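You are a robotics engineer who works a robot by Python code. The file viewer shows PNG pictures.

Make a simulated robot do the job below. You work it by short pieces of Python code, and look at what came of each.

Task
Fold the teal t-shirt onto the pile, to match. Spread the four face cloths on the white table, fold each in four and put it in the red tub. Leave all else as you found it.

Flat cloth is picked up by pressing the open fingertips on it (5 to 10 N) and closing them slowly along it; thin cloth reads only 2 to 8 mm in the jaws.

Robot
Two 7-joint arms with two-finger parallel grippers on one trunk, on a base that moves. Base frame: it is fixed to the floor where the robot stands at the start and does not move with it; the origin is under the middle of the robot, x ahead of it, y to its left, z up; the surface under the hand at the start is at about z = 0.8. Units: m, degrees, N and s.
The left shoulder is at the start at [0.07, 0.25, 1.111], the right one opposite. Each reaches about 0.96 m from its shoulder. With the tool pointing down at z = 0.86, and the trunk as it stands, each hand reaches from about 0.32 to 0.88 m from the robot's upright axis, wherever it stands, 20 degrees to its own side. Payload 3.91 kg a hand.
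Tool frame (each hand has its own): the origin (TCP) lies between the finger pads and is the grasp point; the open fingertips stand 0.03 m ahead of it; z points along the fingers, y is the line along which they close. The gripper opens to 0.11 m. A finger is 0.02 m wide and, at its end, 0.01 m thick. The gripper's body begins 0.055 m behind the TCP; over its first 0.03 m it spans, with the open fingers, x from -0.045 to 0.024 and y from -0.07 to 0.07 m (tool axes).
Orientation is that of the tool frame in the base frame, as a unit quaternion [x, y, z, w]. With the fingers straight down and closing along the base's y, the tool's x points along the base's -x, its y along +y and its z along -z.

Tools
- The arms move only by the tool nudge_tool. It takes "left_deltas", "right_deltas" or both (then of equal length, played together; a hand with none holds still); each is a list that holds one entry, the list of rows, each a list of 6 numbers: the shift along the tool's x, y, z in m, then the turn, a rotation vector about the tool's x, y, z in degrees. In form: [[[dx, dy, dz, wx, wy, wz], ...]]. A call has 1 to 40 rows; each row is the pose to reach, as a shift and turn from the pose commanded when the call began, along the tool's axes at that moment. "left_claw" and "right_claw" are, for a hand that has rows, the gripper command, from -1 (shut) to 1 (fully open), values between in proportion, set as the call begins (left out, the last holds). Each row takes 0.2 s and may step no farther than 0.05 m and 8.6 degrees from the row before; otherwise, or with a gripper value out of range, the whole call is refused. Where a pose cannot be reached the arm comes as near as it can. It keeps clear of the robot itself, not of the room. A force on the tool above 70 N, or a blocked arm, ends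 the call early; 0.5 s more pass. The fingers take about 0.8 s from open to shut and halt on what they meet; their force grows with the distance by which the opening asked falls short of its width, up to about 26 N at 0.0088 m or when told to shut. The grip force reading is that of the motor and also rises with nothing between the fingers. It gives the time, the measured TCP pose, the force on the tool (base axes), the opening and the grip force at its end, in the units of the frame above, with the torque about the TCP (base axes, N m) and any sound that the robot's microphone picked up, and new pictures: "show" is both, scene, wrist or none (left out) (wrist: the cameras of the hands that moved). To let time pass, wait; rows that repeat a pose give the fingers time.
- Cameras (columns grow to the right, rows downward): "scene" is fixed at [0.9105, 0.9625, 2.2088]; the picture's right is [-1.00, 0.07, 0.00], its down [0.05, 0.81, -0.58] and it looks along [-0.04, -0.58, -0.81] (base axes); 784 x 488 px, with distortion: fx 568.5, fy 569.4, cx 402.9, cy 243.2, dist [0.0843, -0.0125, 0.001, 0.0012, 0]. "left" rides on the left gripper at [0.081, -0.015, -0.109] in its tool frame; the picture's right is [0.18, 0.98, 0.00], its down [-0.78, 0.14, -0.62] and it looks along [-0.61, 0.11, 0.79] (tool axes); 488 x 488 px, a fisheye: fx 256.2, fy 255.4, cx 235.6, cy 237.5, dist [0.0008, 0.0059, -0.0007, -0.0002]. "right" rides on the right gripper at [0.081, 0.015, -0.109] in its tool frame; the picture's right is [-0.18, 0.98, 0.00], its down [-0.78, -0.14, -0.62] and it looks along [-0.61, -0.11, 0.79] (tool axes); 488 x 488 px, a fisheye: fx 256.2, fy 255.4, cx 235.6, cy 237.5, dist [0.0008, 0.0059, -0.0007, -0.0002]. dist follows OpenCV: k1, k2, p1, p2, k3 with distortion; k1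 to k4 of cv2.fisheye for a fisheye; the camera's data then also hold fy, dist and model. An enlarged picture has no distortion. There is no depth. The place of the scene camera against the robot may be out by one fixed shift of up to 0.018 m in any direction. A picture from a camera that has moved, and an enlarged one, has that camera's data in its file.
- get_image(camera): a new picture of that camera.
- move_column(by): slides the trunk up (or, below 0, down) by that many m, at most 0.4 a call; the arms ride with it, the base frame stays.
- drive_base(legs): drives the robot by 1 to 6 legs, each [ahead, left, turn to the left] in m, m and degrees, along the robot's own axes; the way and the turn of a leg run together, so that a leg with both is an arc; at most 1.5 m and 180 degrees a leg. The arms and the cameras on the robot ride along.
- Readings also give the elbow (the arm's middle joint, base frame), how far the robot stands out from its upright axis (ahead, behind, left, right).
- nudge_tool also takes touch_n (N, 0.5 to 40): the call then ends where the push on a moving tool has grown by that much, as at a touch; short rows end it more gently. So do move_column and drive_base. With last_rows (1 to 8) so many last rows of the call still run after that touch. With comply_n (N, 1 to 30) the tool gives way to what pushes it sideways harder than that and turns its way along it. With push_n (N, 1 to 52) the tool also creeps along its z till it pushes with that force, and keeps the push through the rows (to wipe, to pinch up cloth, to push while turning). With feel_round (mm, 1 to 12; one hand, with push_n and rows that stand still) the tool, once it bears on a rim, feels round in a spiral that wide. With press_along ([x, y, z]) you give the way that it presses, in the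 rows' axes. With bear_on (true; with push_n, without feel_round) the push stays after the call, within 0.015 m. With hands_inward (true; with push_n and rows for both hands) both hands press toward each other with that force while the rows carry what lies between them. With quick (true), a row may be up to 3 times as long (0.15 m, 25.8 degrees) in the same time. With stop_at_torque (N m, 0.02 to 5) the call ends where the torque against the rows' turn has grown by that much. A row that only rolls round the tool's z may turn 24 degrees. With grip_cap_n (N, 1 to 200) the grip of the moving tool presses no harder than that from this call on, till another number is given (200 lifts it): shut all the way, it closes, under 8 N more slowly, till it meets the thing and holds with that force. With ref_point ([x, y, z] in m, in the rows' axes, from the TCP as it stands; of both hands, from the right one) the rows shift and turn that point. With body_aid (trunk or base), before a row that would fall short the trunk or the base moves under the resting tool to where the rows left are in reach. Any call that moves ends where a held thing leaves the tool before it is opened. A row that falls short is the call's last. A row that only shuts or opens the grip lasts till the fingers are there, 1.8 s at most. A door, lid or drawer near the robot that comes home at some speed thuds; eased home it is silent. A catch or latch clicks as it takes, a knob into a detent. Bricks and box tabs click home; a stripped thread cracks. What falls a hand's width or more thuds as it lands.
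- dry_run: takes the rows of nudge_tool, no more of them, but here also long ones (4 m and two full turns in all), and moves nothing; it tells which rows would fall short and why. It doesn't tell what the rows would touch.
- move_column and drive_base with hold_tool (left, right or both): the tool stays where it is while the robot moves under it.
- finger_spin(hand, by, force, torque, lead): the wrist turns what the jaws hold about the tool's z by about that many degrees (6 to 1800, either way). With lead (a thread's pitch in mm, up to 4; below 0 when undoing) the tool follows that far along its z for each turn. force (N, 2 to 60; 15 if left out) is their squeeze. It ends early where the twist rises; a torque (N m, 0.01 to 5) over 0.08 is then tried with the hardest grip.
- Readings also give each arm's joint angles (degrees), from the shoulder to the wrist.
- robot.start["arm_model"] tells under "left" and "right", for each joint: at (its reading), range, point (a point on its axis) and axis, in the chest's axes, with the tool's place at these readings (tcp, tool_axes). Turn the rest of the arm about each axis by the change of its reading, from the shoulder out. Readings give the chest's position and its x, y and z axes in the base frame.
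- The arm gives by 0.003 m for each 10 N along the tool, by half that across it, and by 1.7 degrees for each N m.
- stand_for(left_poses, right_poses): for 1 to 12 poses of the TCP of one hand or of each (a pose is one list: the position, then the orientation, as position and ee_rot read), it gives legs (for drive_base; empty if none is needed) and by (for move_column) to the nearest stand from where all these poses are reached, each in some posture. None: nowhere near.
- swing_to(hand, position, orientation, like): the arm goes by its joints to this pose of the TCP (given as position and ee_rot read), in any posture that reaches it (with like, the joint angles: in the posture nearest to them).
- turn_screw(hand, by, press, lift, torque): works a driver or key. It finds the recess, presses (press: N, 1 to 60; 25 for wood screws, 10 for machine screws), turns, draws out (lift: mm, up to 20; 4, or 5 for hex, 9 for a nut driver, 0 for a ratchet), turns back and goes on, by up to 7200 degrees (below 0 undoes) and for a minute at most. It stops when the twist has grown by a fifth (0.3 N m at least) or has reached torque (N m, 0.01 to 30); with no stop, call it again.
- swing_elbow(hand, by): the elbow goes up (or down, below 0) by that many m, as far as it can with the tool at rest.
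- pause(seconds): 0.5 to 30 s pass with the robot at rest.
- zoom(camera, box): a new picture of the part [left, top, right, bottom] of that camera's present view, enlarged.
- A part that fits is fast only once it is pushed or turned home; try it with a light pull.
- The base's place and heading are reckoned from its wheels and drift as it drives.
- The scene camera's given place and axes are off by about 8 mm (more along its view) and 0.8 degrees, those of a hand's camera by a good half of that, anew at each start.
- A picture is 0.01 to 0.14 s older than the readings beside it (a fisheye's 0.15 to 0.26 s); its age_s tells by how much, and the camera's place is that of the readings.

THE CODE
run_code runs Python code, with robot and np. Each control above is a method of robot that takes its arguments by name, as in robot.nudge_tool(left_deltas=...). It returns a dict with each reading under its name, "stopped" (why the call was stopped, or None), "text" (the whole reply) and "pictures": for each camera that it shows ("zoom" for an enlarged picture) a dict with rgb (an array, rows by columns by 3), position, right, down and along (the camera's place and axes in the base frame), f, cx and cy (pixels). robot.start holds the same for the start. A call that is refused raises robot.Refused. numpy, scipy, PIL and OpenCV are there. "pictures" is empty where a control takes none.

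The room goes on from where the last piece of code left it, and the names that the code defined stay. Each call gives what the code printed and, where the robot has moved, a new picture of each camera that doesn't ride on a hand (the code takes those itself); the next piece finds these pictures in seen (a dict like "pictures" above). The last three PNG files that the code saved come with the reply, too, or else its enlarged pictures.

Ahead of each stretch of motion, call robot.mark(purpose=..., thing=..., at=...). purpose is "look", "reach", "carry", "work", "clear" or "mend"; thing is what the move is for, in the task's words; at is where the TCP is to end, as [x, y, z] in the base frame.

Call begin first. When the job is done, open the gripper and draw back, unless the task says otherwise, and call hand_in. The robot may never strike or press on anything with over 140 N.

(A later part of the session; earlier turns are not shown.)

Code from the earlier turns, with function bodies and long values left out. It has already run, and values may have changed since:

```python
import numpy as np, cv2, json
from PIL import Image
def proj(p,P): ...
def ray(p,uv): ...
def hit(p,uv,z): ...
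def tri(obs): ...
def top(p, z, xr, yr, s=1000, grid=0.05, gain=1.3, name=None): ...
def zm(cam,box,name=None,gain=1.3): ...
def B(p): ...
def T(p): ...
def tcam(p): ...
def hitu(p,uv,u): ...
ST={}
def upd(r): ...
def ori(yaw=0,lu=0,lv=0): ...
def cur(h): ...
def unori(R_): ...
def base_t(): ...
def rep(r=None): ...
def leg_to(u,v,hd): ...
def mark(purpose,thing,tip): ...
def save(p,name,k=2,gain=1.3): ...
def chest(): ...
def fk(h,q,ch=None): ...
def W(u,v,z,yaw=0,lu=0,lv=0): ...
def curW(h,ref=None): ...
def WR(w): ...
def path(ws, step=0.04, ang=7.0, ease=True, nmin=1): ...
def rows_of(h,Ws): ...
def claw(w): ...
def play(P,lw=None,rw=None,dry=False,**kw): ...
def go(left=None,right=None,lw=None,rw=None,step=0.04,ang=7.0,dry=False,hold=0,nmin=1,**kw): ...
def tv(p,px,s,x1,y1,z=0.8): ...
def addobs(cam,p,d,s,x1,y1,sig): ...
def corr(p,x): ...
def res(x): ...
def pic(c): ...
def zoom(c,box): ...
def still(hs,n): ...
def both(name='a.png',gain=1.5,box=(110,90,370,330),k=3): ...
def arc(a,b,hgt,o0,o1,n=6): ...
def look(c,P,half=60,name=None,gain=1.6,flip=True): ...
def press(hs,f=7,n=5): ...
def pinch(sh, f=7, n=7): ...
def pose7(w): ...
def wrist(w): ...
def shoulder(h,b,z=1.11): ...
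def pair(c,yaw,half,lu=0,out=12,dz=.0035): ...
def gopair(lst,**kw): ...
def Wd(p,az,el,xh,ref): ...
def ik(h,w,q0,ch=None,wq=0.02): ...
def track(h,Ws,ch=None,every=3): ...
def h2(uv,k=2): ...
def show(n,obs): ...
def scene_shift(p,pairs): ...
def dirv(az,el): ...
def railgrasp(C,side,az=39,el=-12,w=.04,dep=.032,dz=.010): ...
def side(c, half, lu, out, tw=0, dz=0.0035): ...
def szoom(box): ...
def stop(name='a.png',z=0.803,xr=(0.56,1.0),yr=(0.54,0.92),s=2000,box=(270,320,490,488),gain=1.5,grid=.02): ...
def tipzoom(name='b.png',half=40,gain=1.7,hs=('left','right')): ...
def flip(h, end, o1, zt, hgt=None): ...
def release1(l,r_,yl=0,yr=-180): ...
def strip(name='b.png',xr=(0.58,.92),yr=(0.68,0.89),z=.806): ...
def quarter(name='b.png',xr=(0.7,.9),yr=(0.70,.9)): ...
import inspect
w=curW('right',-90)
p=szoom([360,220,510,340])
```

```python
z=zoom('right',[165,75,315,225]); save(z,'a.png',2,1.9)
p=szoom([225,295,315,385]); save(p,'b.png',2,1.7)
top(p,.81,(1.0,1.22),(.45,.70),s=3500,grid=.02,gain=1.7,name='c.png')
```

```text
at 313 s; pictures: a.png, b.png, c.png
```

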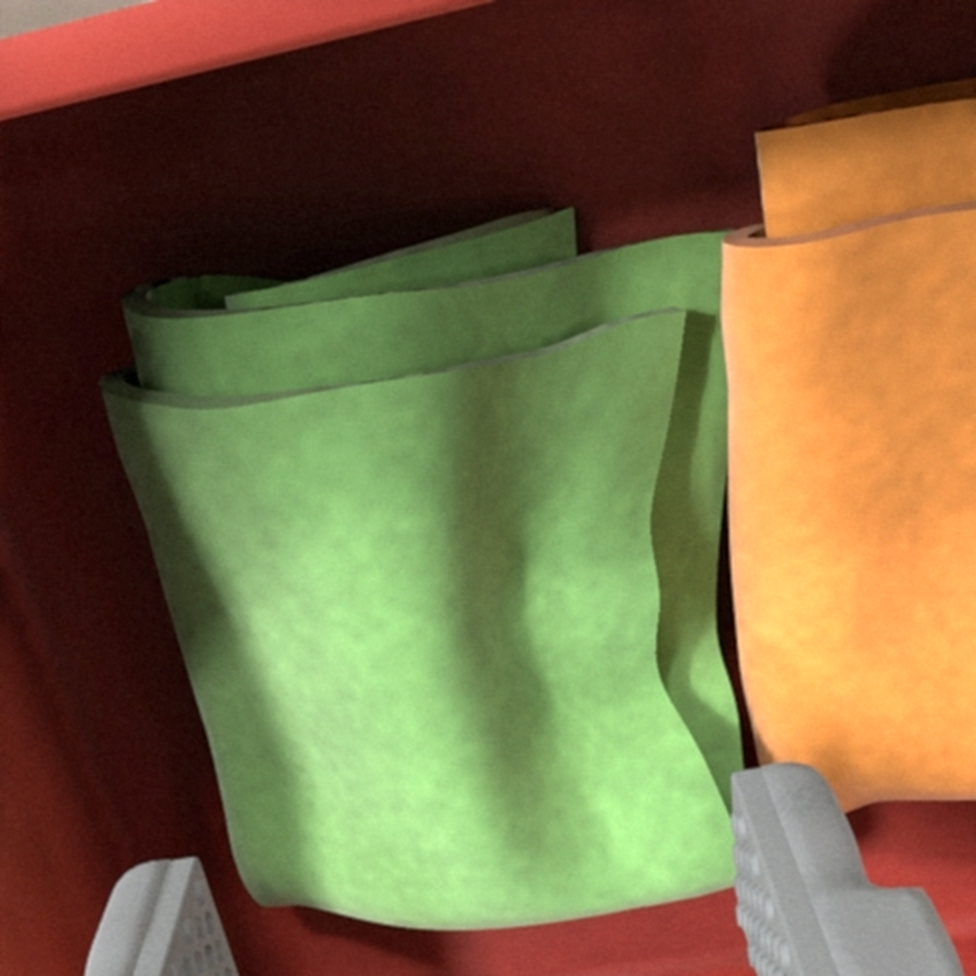

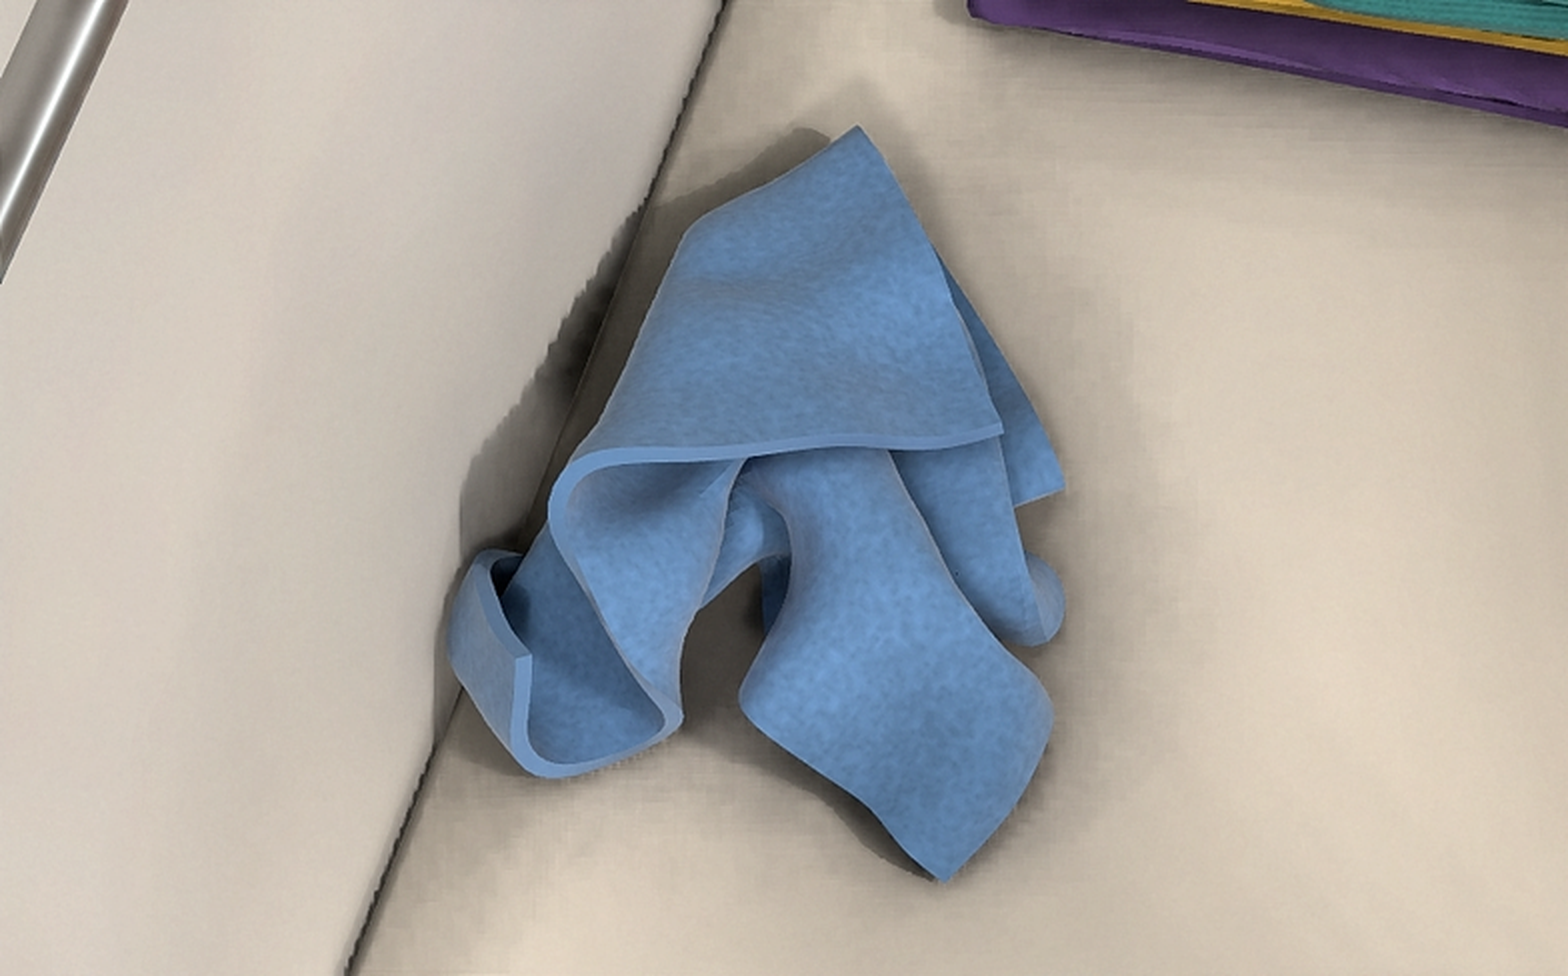

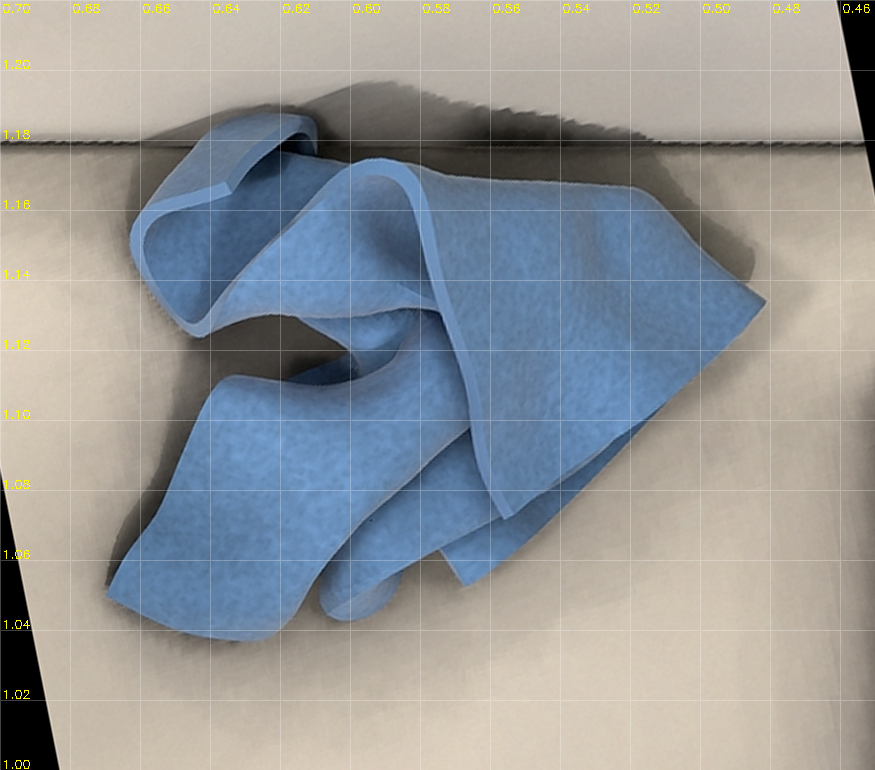

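```python
z=zoom('right',[178,85,278,150]); im=z['rgb'].astype(float)
im=np.clip(255*(im/255*2.6)**0.8,0,255).astype(np.uint8); Image.fromarray(cv2.resize(im,None,fx=2.5,fy=2.5,interpolation=cv2.INTER_CUBIC)).save('a.png')
p=szoom([420,262,490,318]); save(p,'b.png',2,2.0)
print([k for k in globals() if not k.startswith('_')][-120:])
import os; print([f for f in os.listdir('.') if f.endswith('png')])
```

```text
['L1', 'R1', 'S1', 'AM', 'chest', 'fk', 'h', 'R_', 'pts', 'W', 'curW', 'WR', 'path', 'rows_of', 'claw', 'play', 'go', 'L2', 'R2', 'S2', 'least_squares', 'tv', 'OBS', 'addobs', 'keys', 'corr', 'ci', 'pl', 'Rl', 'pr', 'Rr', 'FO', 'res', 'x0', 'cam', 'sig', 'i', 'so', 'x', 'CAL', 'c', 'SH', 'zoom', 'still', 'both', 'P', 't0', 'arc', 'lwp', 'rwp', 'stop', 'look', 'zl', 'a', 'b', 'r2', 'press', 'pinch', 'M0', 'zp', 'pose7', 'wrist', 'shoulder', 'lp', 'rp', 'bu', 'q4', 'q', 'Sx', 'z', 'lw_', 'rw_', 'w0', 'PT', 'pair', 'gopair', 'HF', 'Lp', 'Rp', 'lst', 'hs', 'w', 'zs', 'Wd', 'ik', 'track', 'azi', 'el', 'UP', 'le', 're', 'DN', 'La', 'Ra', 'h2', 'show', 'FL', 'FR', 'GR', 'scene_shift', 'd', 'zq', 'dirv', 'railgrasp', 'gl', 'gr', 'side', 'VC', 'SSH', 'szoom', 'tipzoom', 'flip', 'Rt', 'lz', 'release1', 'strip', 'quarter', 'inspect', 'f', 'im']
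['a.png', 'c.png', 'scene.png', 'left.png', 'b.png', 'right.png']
at 313 s; pictures: a.png, b.png
```

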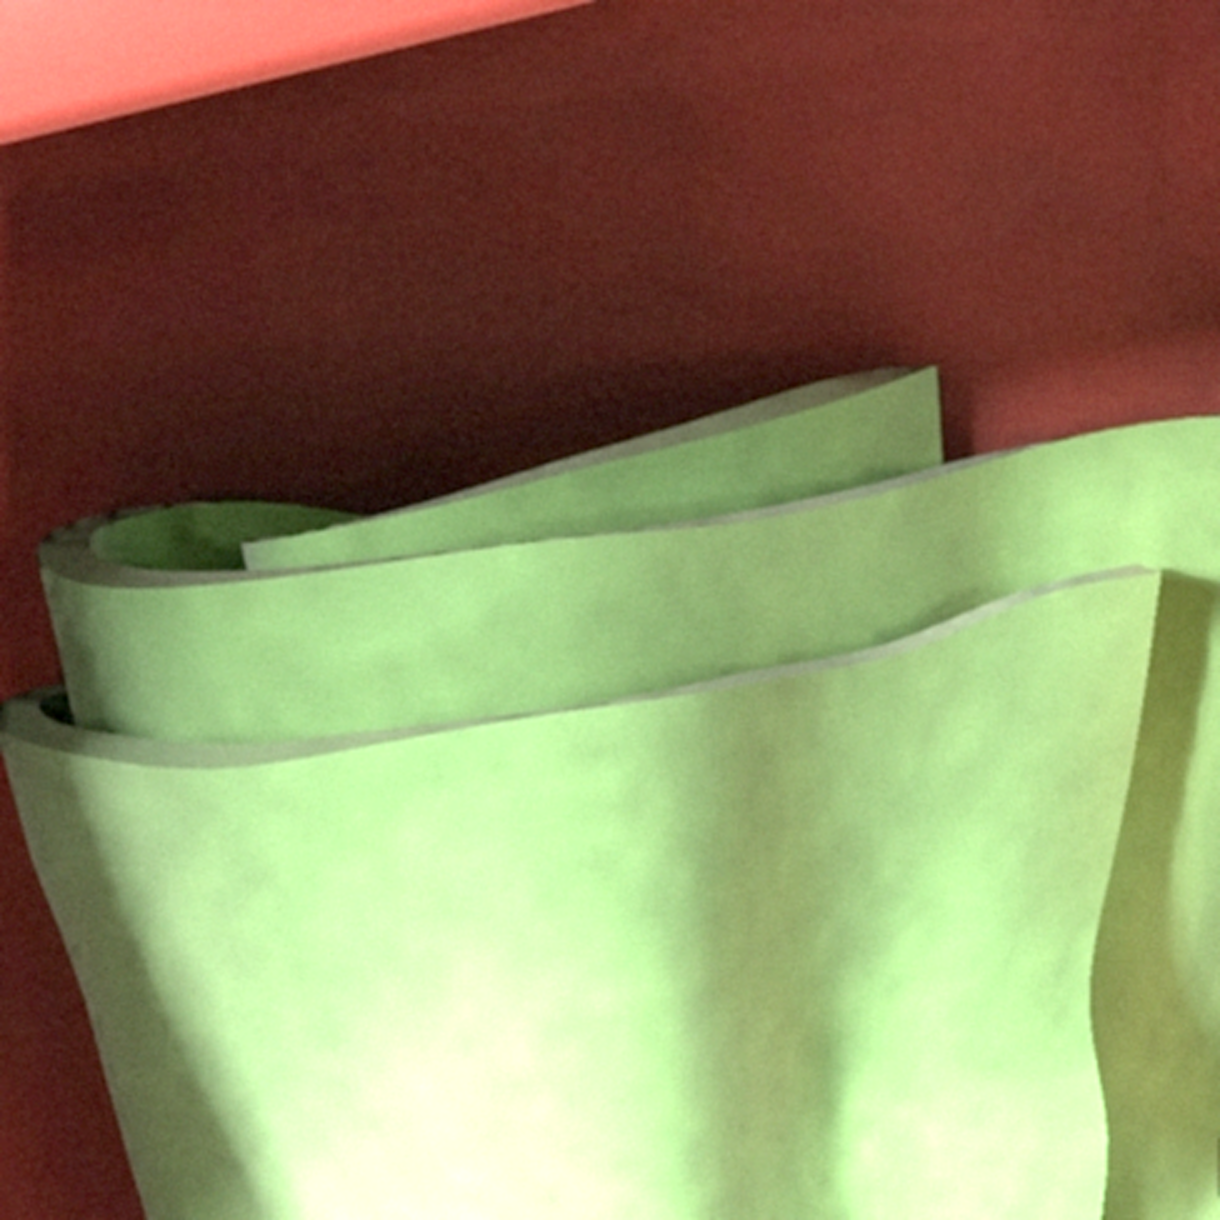

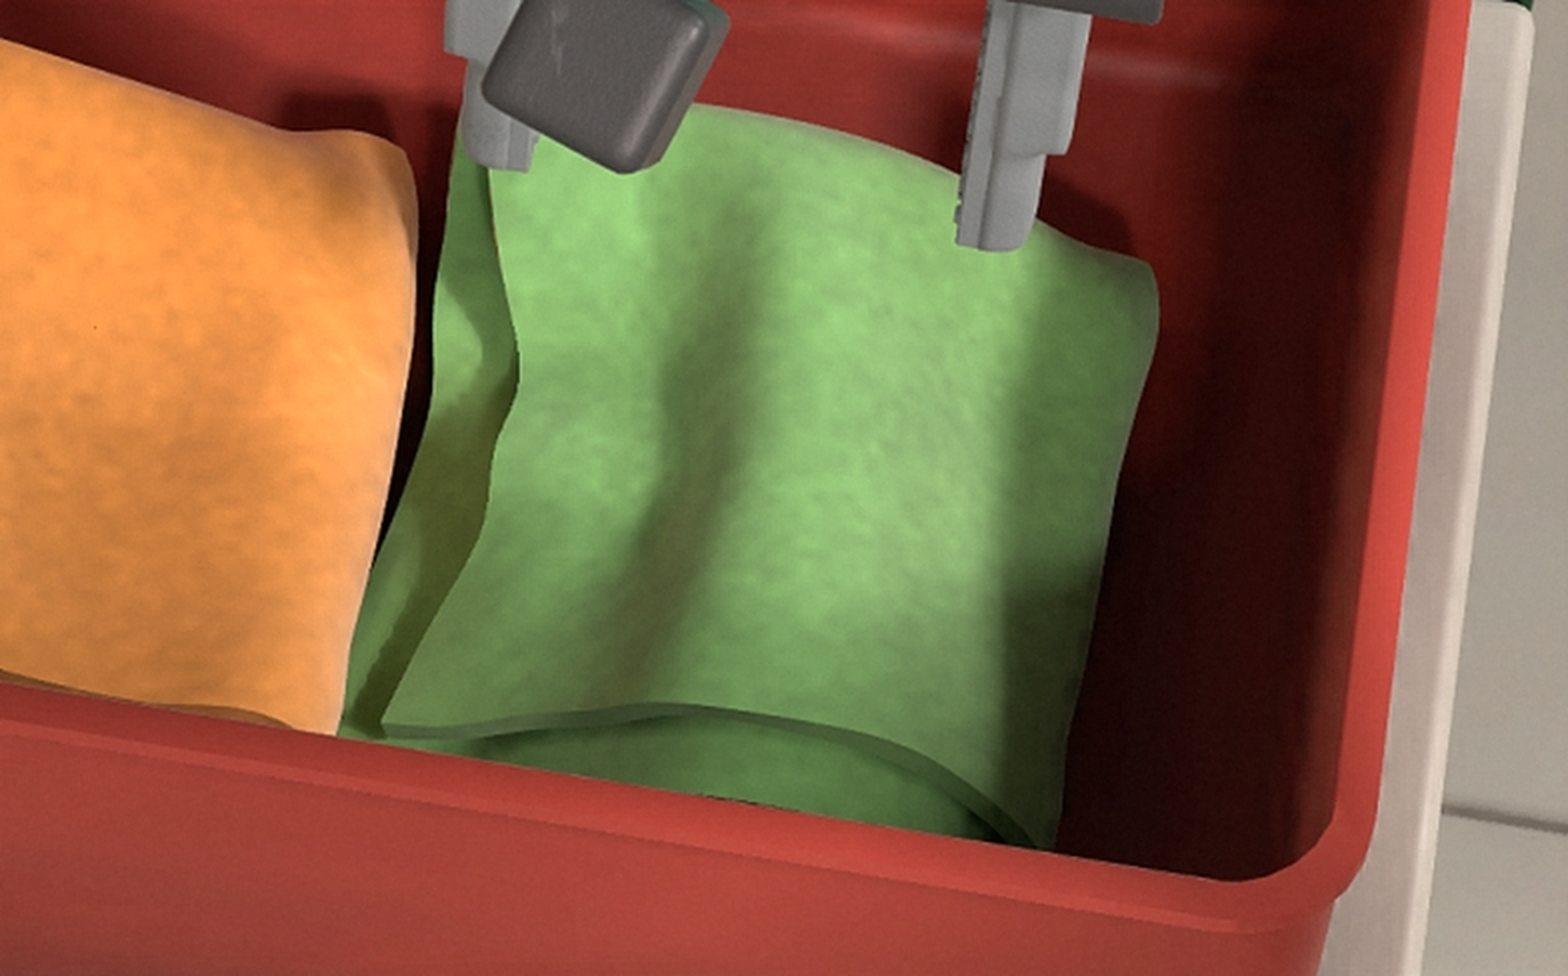

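```python
zr=zoom('right',[165,75,315,225]); zs=szoom([420,262,490,318])
print(zr['rgb'].shape,zs['rgb'].shape)
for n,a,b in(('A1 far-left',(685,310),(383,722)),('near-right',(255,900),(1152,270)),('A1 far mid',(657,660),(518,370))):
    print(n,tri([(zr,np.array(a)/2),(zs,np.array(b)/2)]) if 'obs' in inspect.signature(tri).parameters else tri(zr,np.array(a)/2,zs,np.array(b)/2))
for n,a in(('A1 near-left',(102,380)),('near mid',(180,620)),('near-right',(245,890)),('B corner',(575,210)),('A2 near-left',(125,300))):
    print(n,[hit(zr,np.array(a)/2,z).round(3) for z in(.81,.82,.83)])
```

```text
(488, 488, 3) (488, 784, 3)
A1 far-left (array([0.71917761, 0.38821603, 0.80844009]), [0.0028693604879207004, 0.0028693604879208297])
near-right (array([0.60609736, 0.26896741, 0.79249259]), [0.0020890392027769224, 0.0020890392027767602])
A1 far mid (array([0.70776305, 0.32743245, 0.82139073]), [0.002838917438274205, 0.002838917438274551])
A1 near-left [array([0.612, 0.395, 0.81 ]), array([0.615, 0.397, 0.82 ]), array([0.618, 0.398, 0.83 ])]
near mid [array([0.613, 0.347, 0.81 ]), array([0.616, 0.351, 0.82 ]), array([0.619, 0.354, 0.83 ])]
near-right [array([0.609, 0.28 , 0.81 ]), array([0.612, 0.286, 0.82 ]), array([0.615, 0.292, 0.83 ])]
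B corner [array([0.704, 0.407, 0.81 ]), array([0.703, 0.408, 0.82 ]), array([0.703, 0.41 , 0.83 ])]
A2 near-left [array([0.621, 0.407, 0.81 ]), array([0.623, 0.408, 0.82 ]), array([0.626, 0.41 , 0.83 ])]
at 313 s; pictures: 499_zoom.png, 500_zoom.png
```

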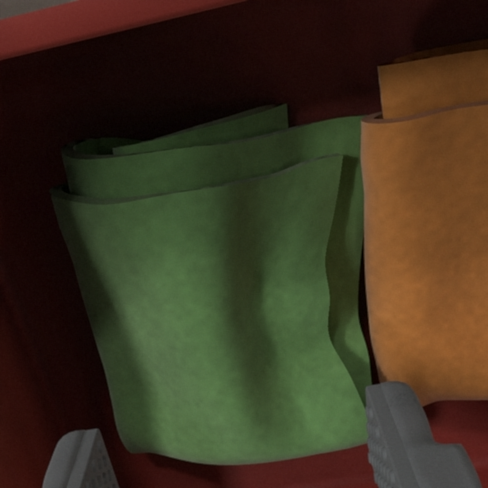

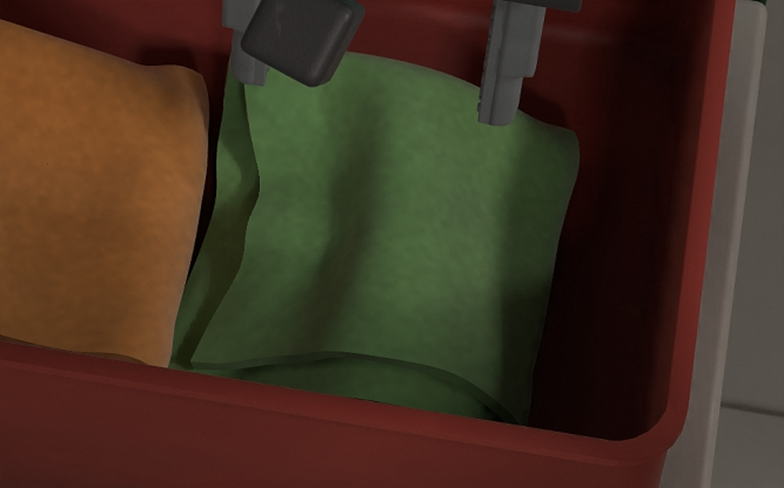

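```python
wp=[W(.655,.35,.94,-50,6),W(.632,.343,.90,-8,13),W(.622,.343,.845,0,14)]
r=go(right=wp+[W(.621,.343,.82,0,14),W(.66,.343,.92,0,25),W(.6,.343,.822,0,16)],dry=True)
if 'short' not in r['text']:
    mark('mend','green face cloth',[.621,.343,.82])
    r=go(right=wp,rw=.045,ang=8)
    rep()
    p=pic('right'); im=np.clip(p['rgb']*1.9,0,255).astype(np.uint8)[::-1,::-1]; Image.fromarray(cv2.resize(im,None,fx=2,fy=2,interpolation=cv2.INTER_CUBIC)).save('a.png')
    top(p,.82,(.57,.76),(.25,.44),s=4000,grid=.02,gain=2,name='b.png')
```

```text
21 rows: every row is in reach
left tip [0.89   0.9988 0.9657] ori [-40.1 -15.   13.6] F [-0.6  0.2  0.9] w 0.0305 gf 0.0 q [117.5, 52.7, -119.9, 95.1, 107.5, -61.2, -3.2] elb [0.53 1.26 1.22]
right tip [0.6219 0.3429 0.8435] ori [ 0.1 14.  -0.1] F [-0.2 -0.4 -0.4] w 0.0451 gf 0.0 q [96.6, 72.5, -107.0, 123.2, -83.5, 88.8, -130.7] elb [0.42 0.08 1.12]
base [ 0.224  0.702 -0.5  ] chest z 1.1143 t 315.6
at 316 s; pictures: scene, a.png, b.png
```

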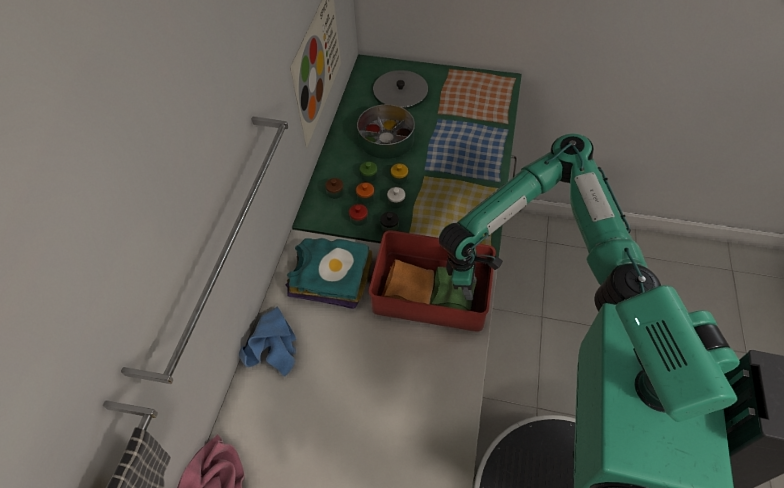

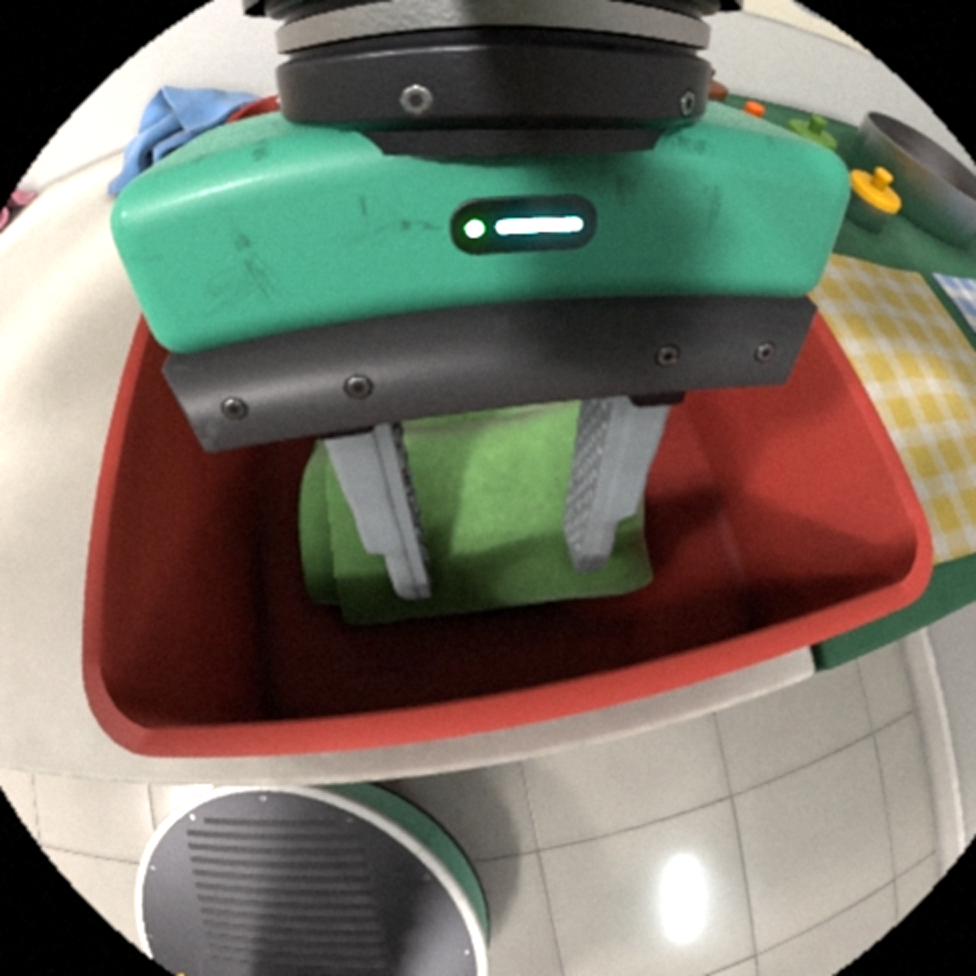

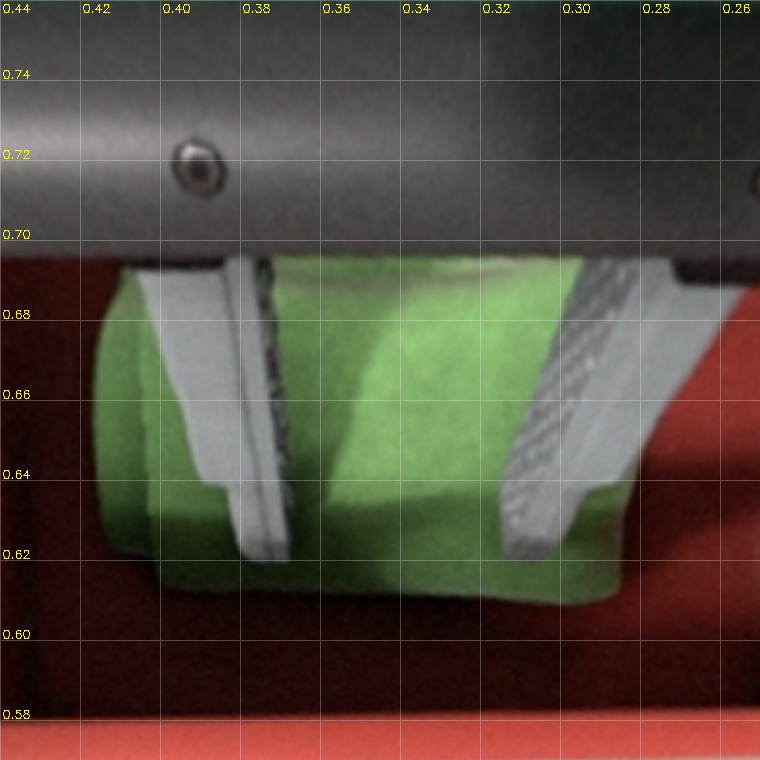

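```python
r=go(right=[W(.625,.343,.826,0,12)],step=.012)
r=press(['right'],f=6,n=4); rep()
r=pinch({'right':[0,0]},f=7,n=7); rep()
def rview(c='right',name='a.png',g=1.9,k=2):
    p=pic(c); im=np.clip(p['rgb']*float(g),0,255).astype(np.uint8)[::-1,::-1]; Image.fromarray(cv2.resize(im,None,fx=k,fy=k,interpolation=cv2.INTER_CUBIC)).save(name); return p
rview(name='b.png')
if ST['right_gripper_opening' if 'right_gripper_opening' in ST else [k for k in ST if k.startswith('right') and ('open' in k or 'width' in k)][0]]>.006:
    r=go(right=[W(.632,.343,.86,0,16),W(.66,.343,.915,0,26)],step=.025); rep()
    rview()
    p=szoom([400,240,510,330]); save(p,'c.png',1,1.8)
```

```text
left tip [0.8898 0.9992 0.9657] ori [-40.1 -15.   13.6] F [-0.7  0.2  0.9] w 0.0305 gf 0.1 q [117.5, 52.7, -119.9, 95.1, 107.5, -61.1, -3.2] elb [0.53 1.26 1.22]
right tip [0.625  0.3438 0.8227] ori [-0.1 11.9 -0.1] F [-0.3  0.2  4.3] w 0.0451 gf 0.1 q [94.3, 72.4, -107.7, 123.3, -87.3, 85.4, -130.3] elb [0.42 0.07 1.12]
base [ 0.224  0.702 -0.5  ] chest z 1.1143 t 318.8
left tip [0.8896 0.9994 0.9656] ori [-40.1 -15.   13.6] F [-0.7  0.2  0.9] w 0.0305 gf 0.1 q [117.4, 52.7, -119.9, 95.0, 107.5, -61.1, -3.3] elb [0.53 1.26 1.22]
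right tip [0.624  0.3442 0.8214] ori [-0.1 11.5 -0.3] F [ 0.2 -0.7  9.4] w 0.0115 gf 24.6 q [93.9, 72.7, -107.4, 123.6, -87.7, 84.9, -130.3] elb [0.42 0.07 1.12]
base [ 0.224  0.702 -0.5  ] chest z 1.1144 t 323.4
left tip [0.8899 0.999  0.9657] ori [-40.1 -15.   13.6] F [-0.6  0.2  0.9] w 0.0305 gf 0.0 q [117.4, 52.7, -120.0, 95.2, 107.4, -61.1, -3.2] elb [0.53 1.26 1.23]
right tip [0.6604 0.3426 0.9087] ori [ 0.  26.1  0. ] F [-0.4 -0.2 -1.1] w 0.0106 gf 21.9 q [100.1, 64.0, -103.7, 109.4, -69.1, 102.7, -134.5] elb [0.48 0.1  1.15]
base [ 0.224  0.702 -0.5  ] chest z 1.1154 t 325.6
at 326 s; pictures: scene, b.png, a.png, c.png
```

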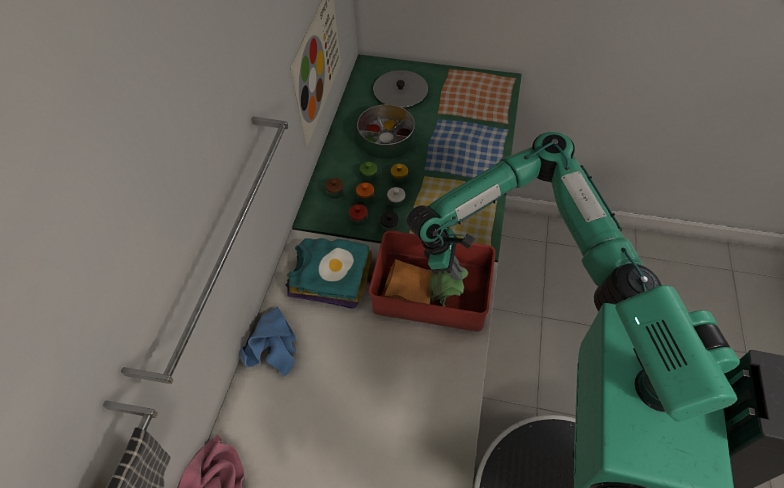

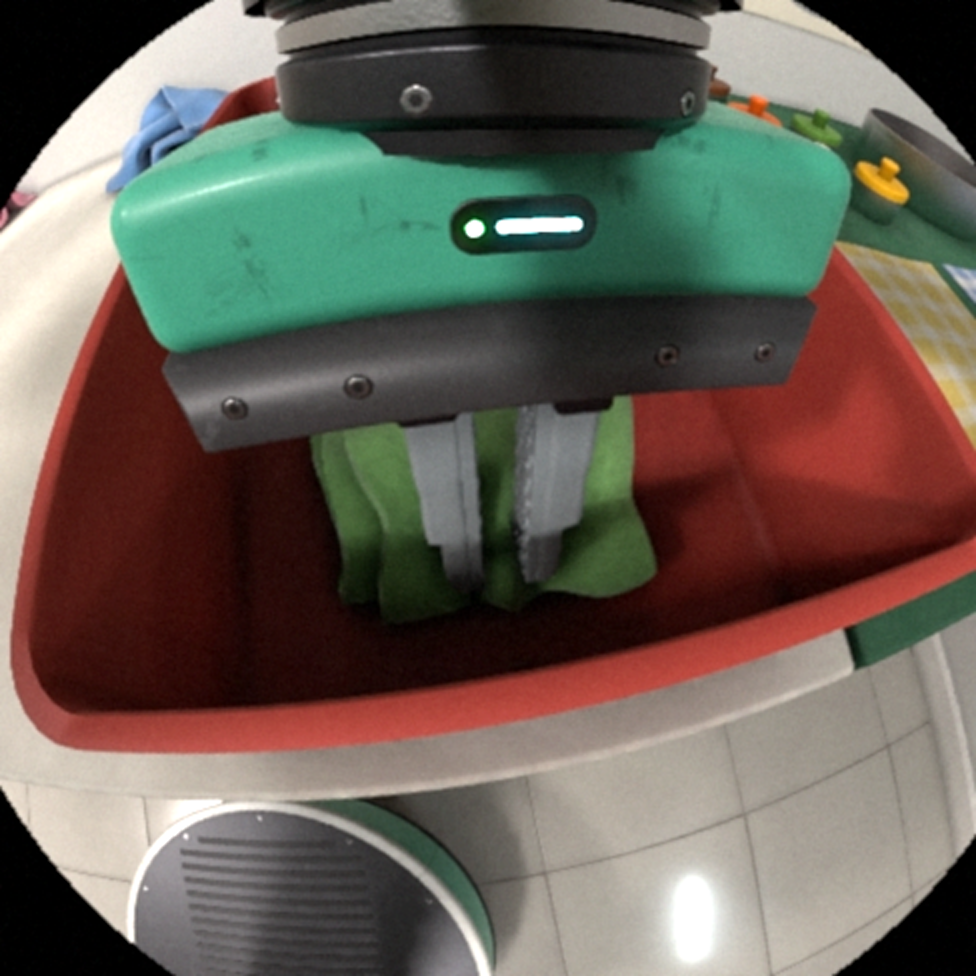

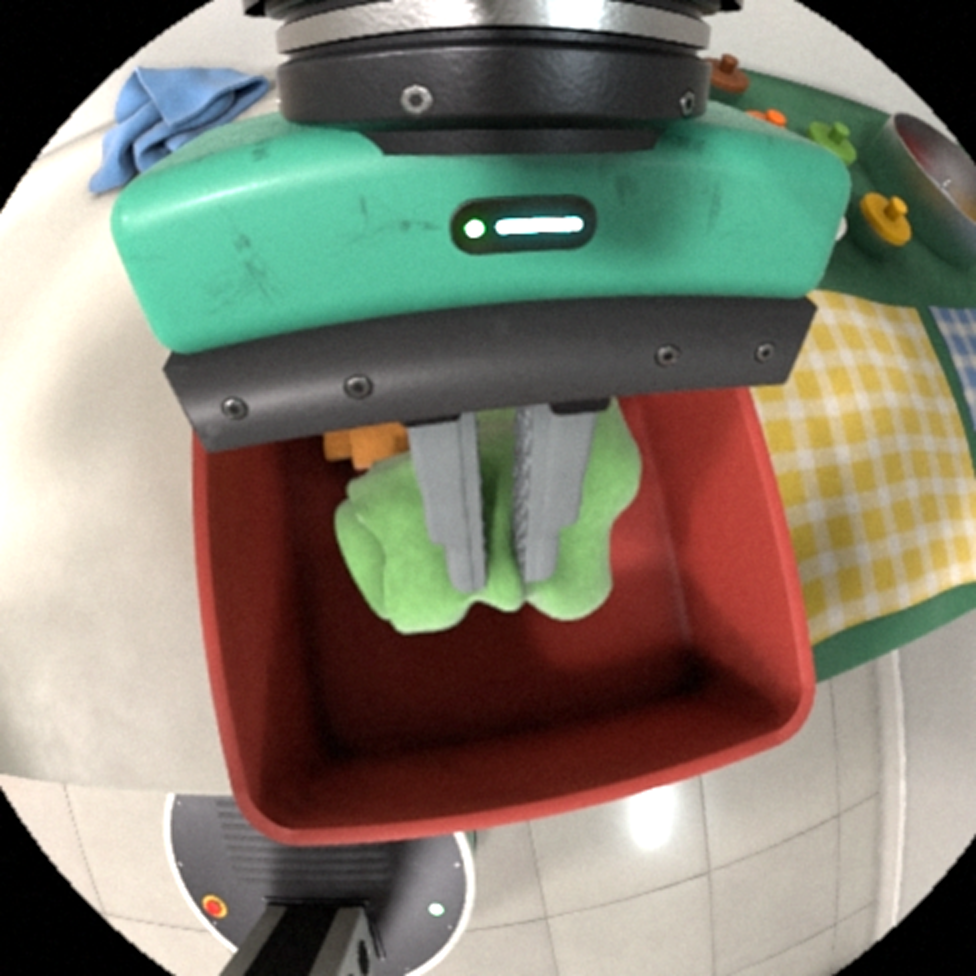

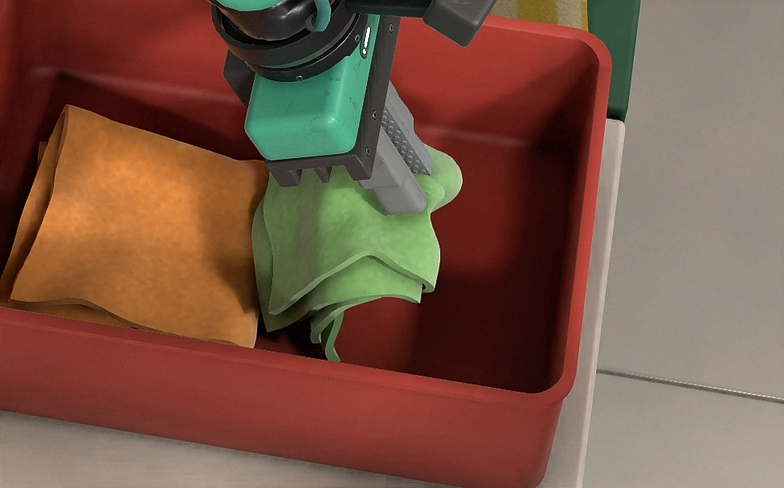

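```python
p=szoom([420,255,480,315]); save(p,'a.png',2,1.9)
pl=pic('left'); print(proj(pl,np.array([.68,.38,.88])))
print([k for k in ST if k.startswith('right')])
```

```text
[-42.56381745 208.88321801]
['right_position', 'right_ee_rot', 'right_wrist_force', 'right_ft_torque', 'right_grip_width', 'right_finger_force', 'right_joint angles', 'right_elbow', "right joints allow a turn about the tool's z of", 'right_mean force']
at 326 s; pictures: a.png
```

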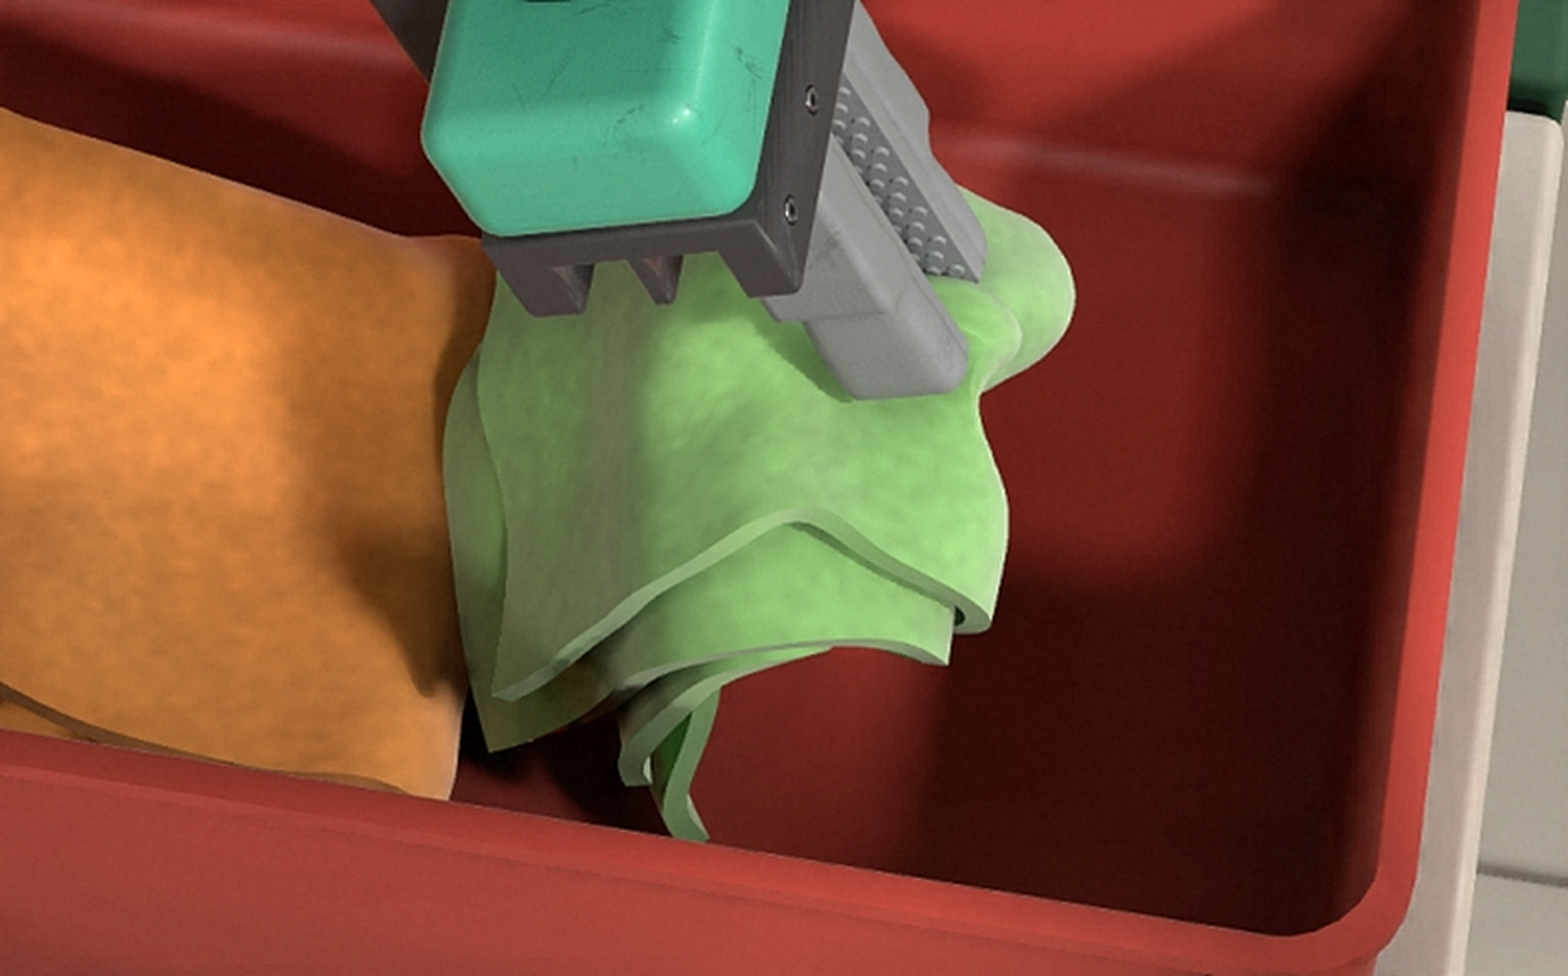

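```python
def hitv(p,uv,v):
    d=ray(p,uv); o=np.asarray(p['position']); return o+d*(v-o[1])/d[1]
for n,a in(('B1',(705,835)),('B1 knee',(665,800)),('B2',(632,782)),('A2',(490,750)),('A1',(497,695)),('fold2',(948,660)),('fold1',(990,628))):
    print(n,[hitv(p,np.array(a)/2,v).round(3) for v in(.37,.385,.40)])
```

```text
B1 [array([0.68 , 0.37 , 0.771]), array([0.68 , 0.385, 0.798]), array([0.679, 0.4  , 0.825])]
B1 knee [array([0.688, 0.37 , 0.781]), array([0.687, 0.385, 0.807]), array([0.686, 0.4  , 0.834])]
B2 [array([0.694, 0.37 , 0.785]), array([0.693, 0.385, 0.812]), array([0.692, 0.4  , 0.838])]
A2 [array([0.719, 0.37 , 0.787]), array([0.718, 0.385, 0.814]), array([0.716, 0.4  , 0.841])]
A1 [array([0.719, 0.37 , 0.807]), array([0.717, 0.385, 0.833]), array([0.716, 0.4  , 0.859])]
fold2 [array([0.644, 0.37 , 0.844]), array([0.644, 0.385, 0.87 ]), array([0.644, 0.4  , 0.895])]
fold1 [array([0.638, 0.37 , 0.857]), array([0.638, 0.385, 0.882]), array([0.638, 0.4  , 0.907])]
at 326 s; pictures: none, as the robot has not moved
```

```python
r=go(right=[W(.69,.343,.932,0,14),W(.725,.343,.928,0,6),W(.695,.343,.905,0,4),W(.66,.343,.886,0,5)],step=.02); rep()
p=szoom([415,255,480,315]); save(p,'a.png',2,1.9)
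```

```text
left tip [0.8899 0.9987 0.9657] ori [-40.1 -15.   13.6] F [-0.8  0.1  1. ] w 0.0305 gf 0.0 q [117.5, 52.7, -119.9, 95.1, 107.5, -61.2, -3.2] elb [0.53 1.26 1.22]
right tip [0.6593 0.3425 0.8867] ori [0.  5.4 0.1] F [-0.2 -0.4 -0.4] w 0.0106 gf 22.0 q [100.9, 72.5, -103.6, 123.0, -85.1, 89.1, -130.6] elb [0.42 0.08 1.14]
base [ 0.224  0.702 -0.5  ] chest z 1.114 t 328.5
at 329 s; pictures: scene, a.png
```

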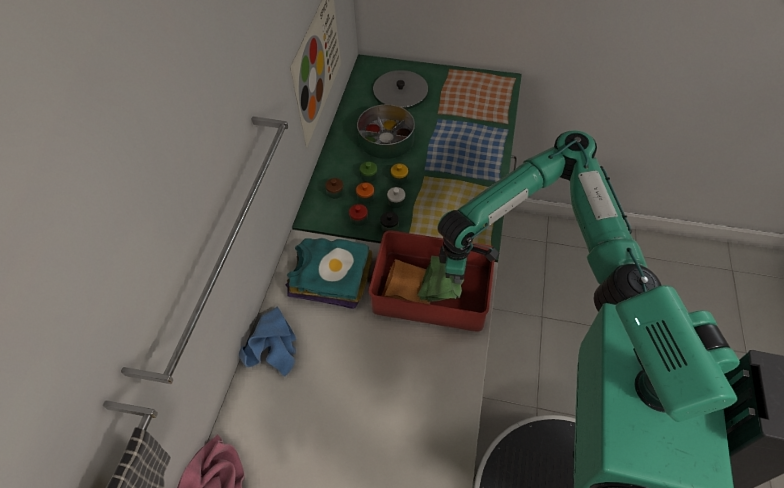

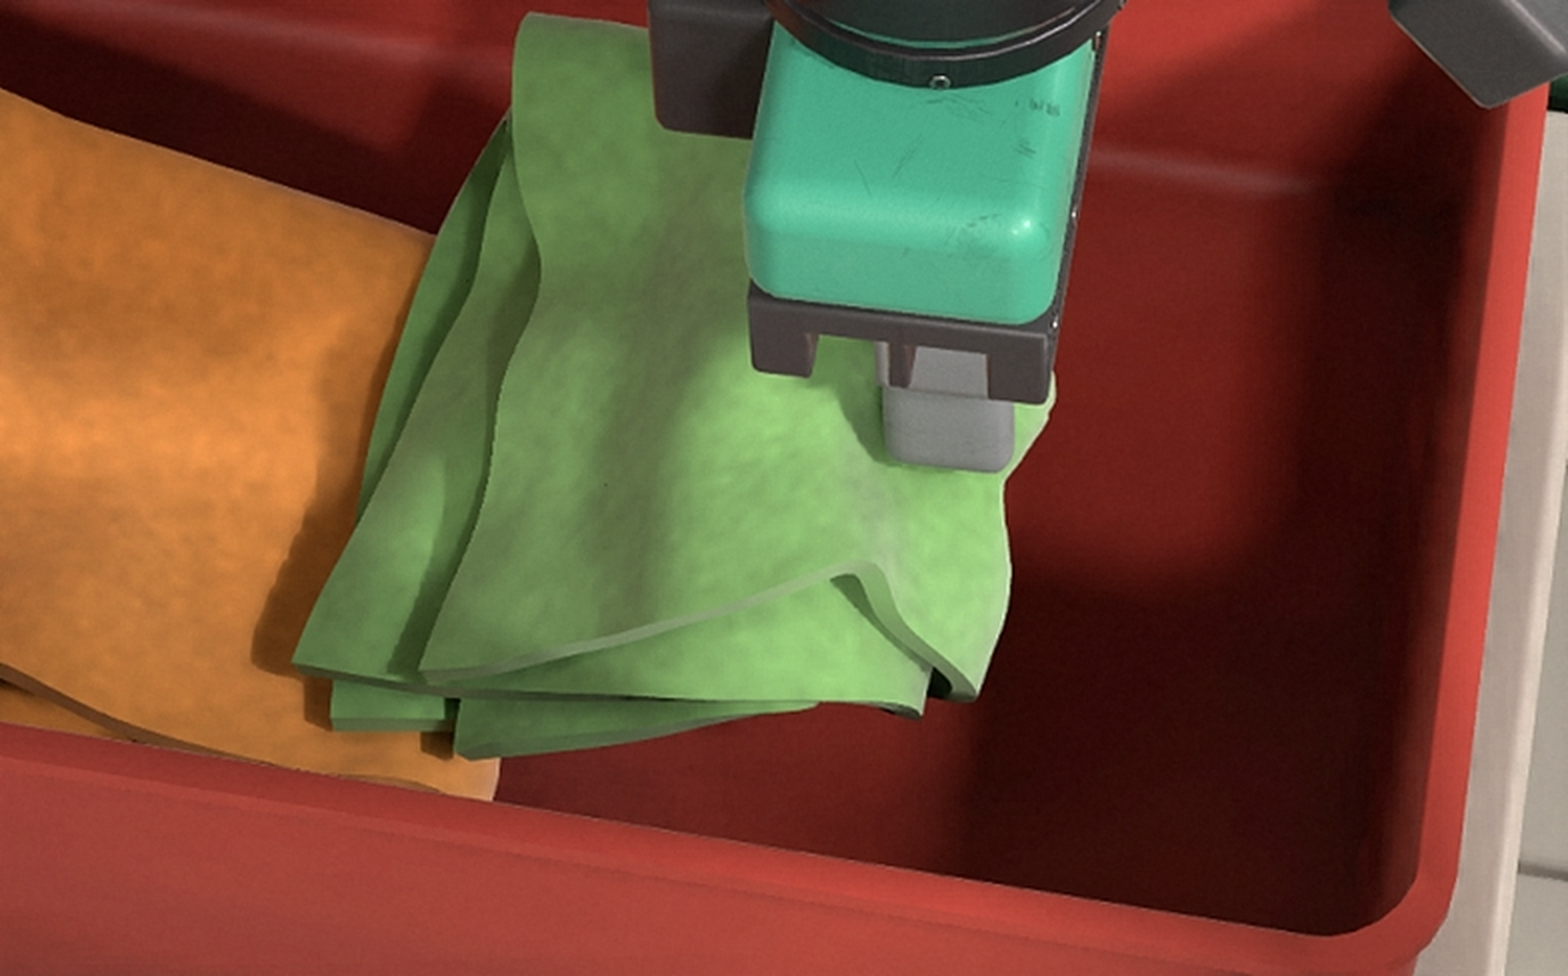

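```python
r=go(right=[W(.632,.343,.865,0,7),W(.613,.343,.84,0,9),W(.609,.343,.8245,0,9)],step=.015); rep()
rview(name='b.png')
w=curW('right',0)
mark('clear','green face cloth',[.66,.345,.95])
r=play({'right':[w+[0,0,-.0004*(i+1),0,0,0] for i in range(3)]},rw=.048)
r=go(right=[W(.613,.343,.86,0,10),W(.655,.355,.95,-10,10)],step=.035); rep()
p=rview(name='c.png')
p=szoom([415,255,490,320]); save(p,'a.png',2,1.9)
```

```text
left tip [0.8899 0.999  0.9656] ori [-40.1 -15.   13.6] F [-0.7  0.1  0.8] w 0.0305 gf 0.1 q [117.5, 52.7, -119.9, 95.1, 107.5, -61.1, -3.2] elb [0.53 1.26 1.22]
right tip [0.6096 0.3433 0.8259] ori [-0.1  8.7  0.2] F [-0.5  0.2  1.7] w 0.0104 gf 22.1 q [93.9, 75.7, -106.8, 128.1, -90.7, 84.6, -128.3] elb [0.4  0.07 1.12]
base [ 0.224  0.702 -0.5  ] chest z 1.114 t 330.4
left tip [0.89   0.9988 0.9657] ori [-40.1 -15.   13.6] F [-0.8  0.3  0.8] w 0.0305 gf 0.0 q [117.5, 52.7, -119.9, 95.2, 107.4, -61.1, -3.2] elb [0.53 1.26 1.22]
right tip [0.6562 0.3542 0.9499] ori [-9.7 10.1 -0.1] F [-0.5 -0.2 -0.7] w 0.0476 gf 0.1 q [105.9, 69.5, -99.8, 120.5, -74.9, 97.9, -119.5] elb [0.44 0.08 1.15]
base [ 0.224  0.702 -0.5  ] chest z 1.1144 t 333.2
at 333 s; pictures: scene, b.png, c.png, a.png
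```

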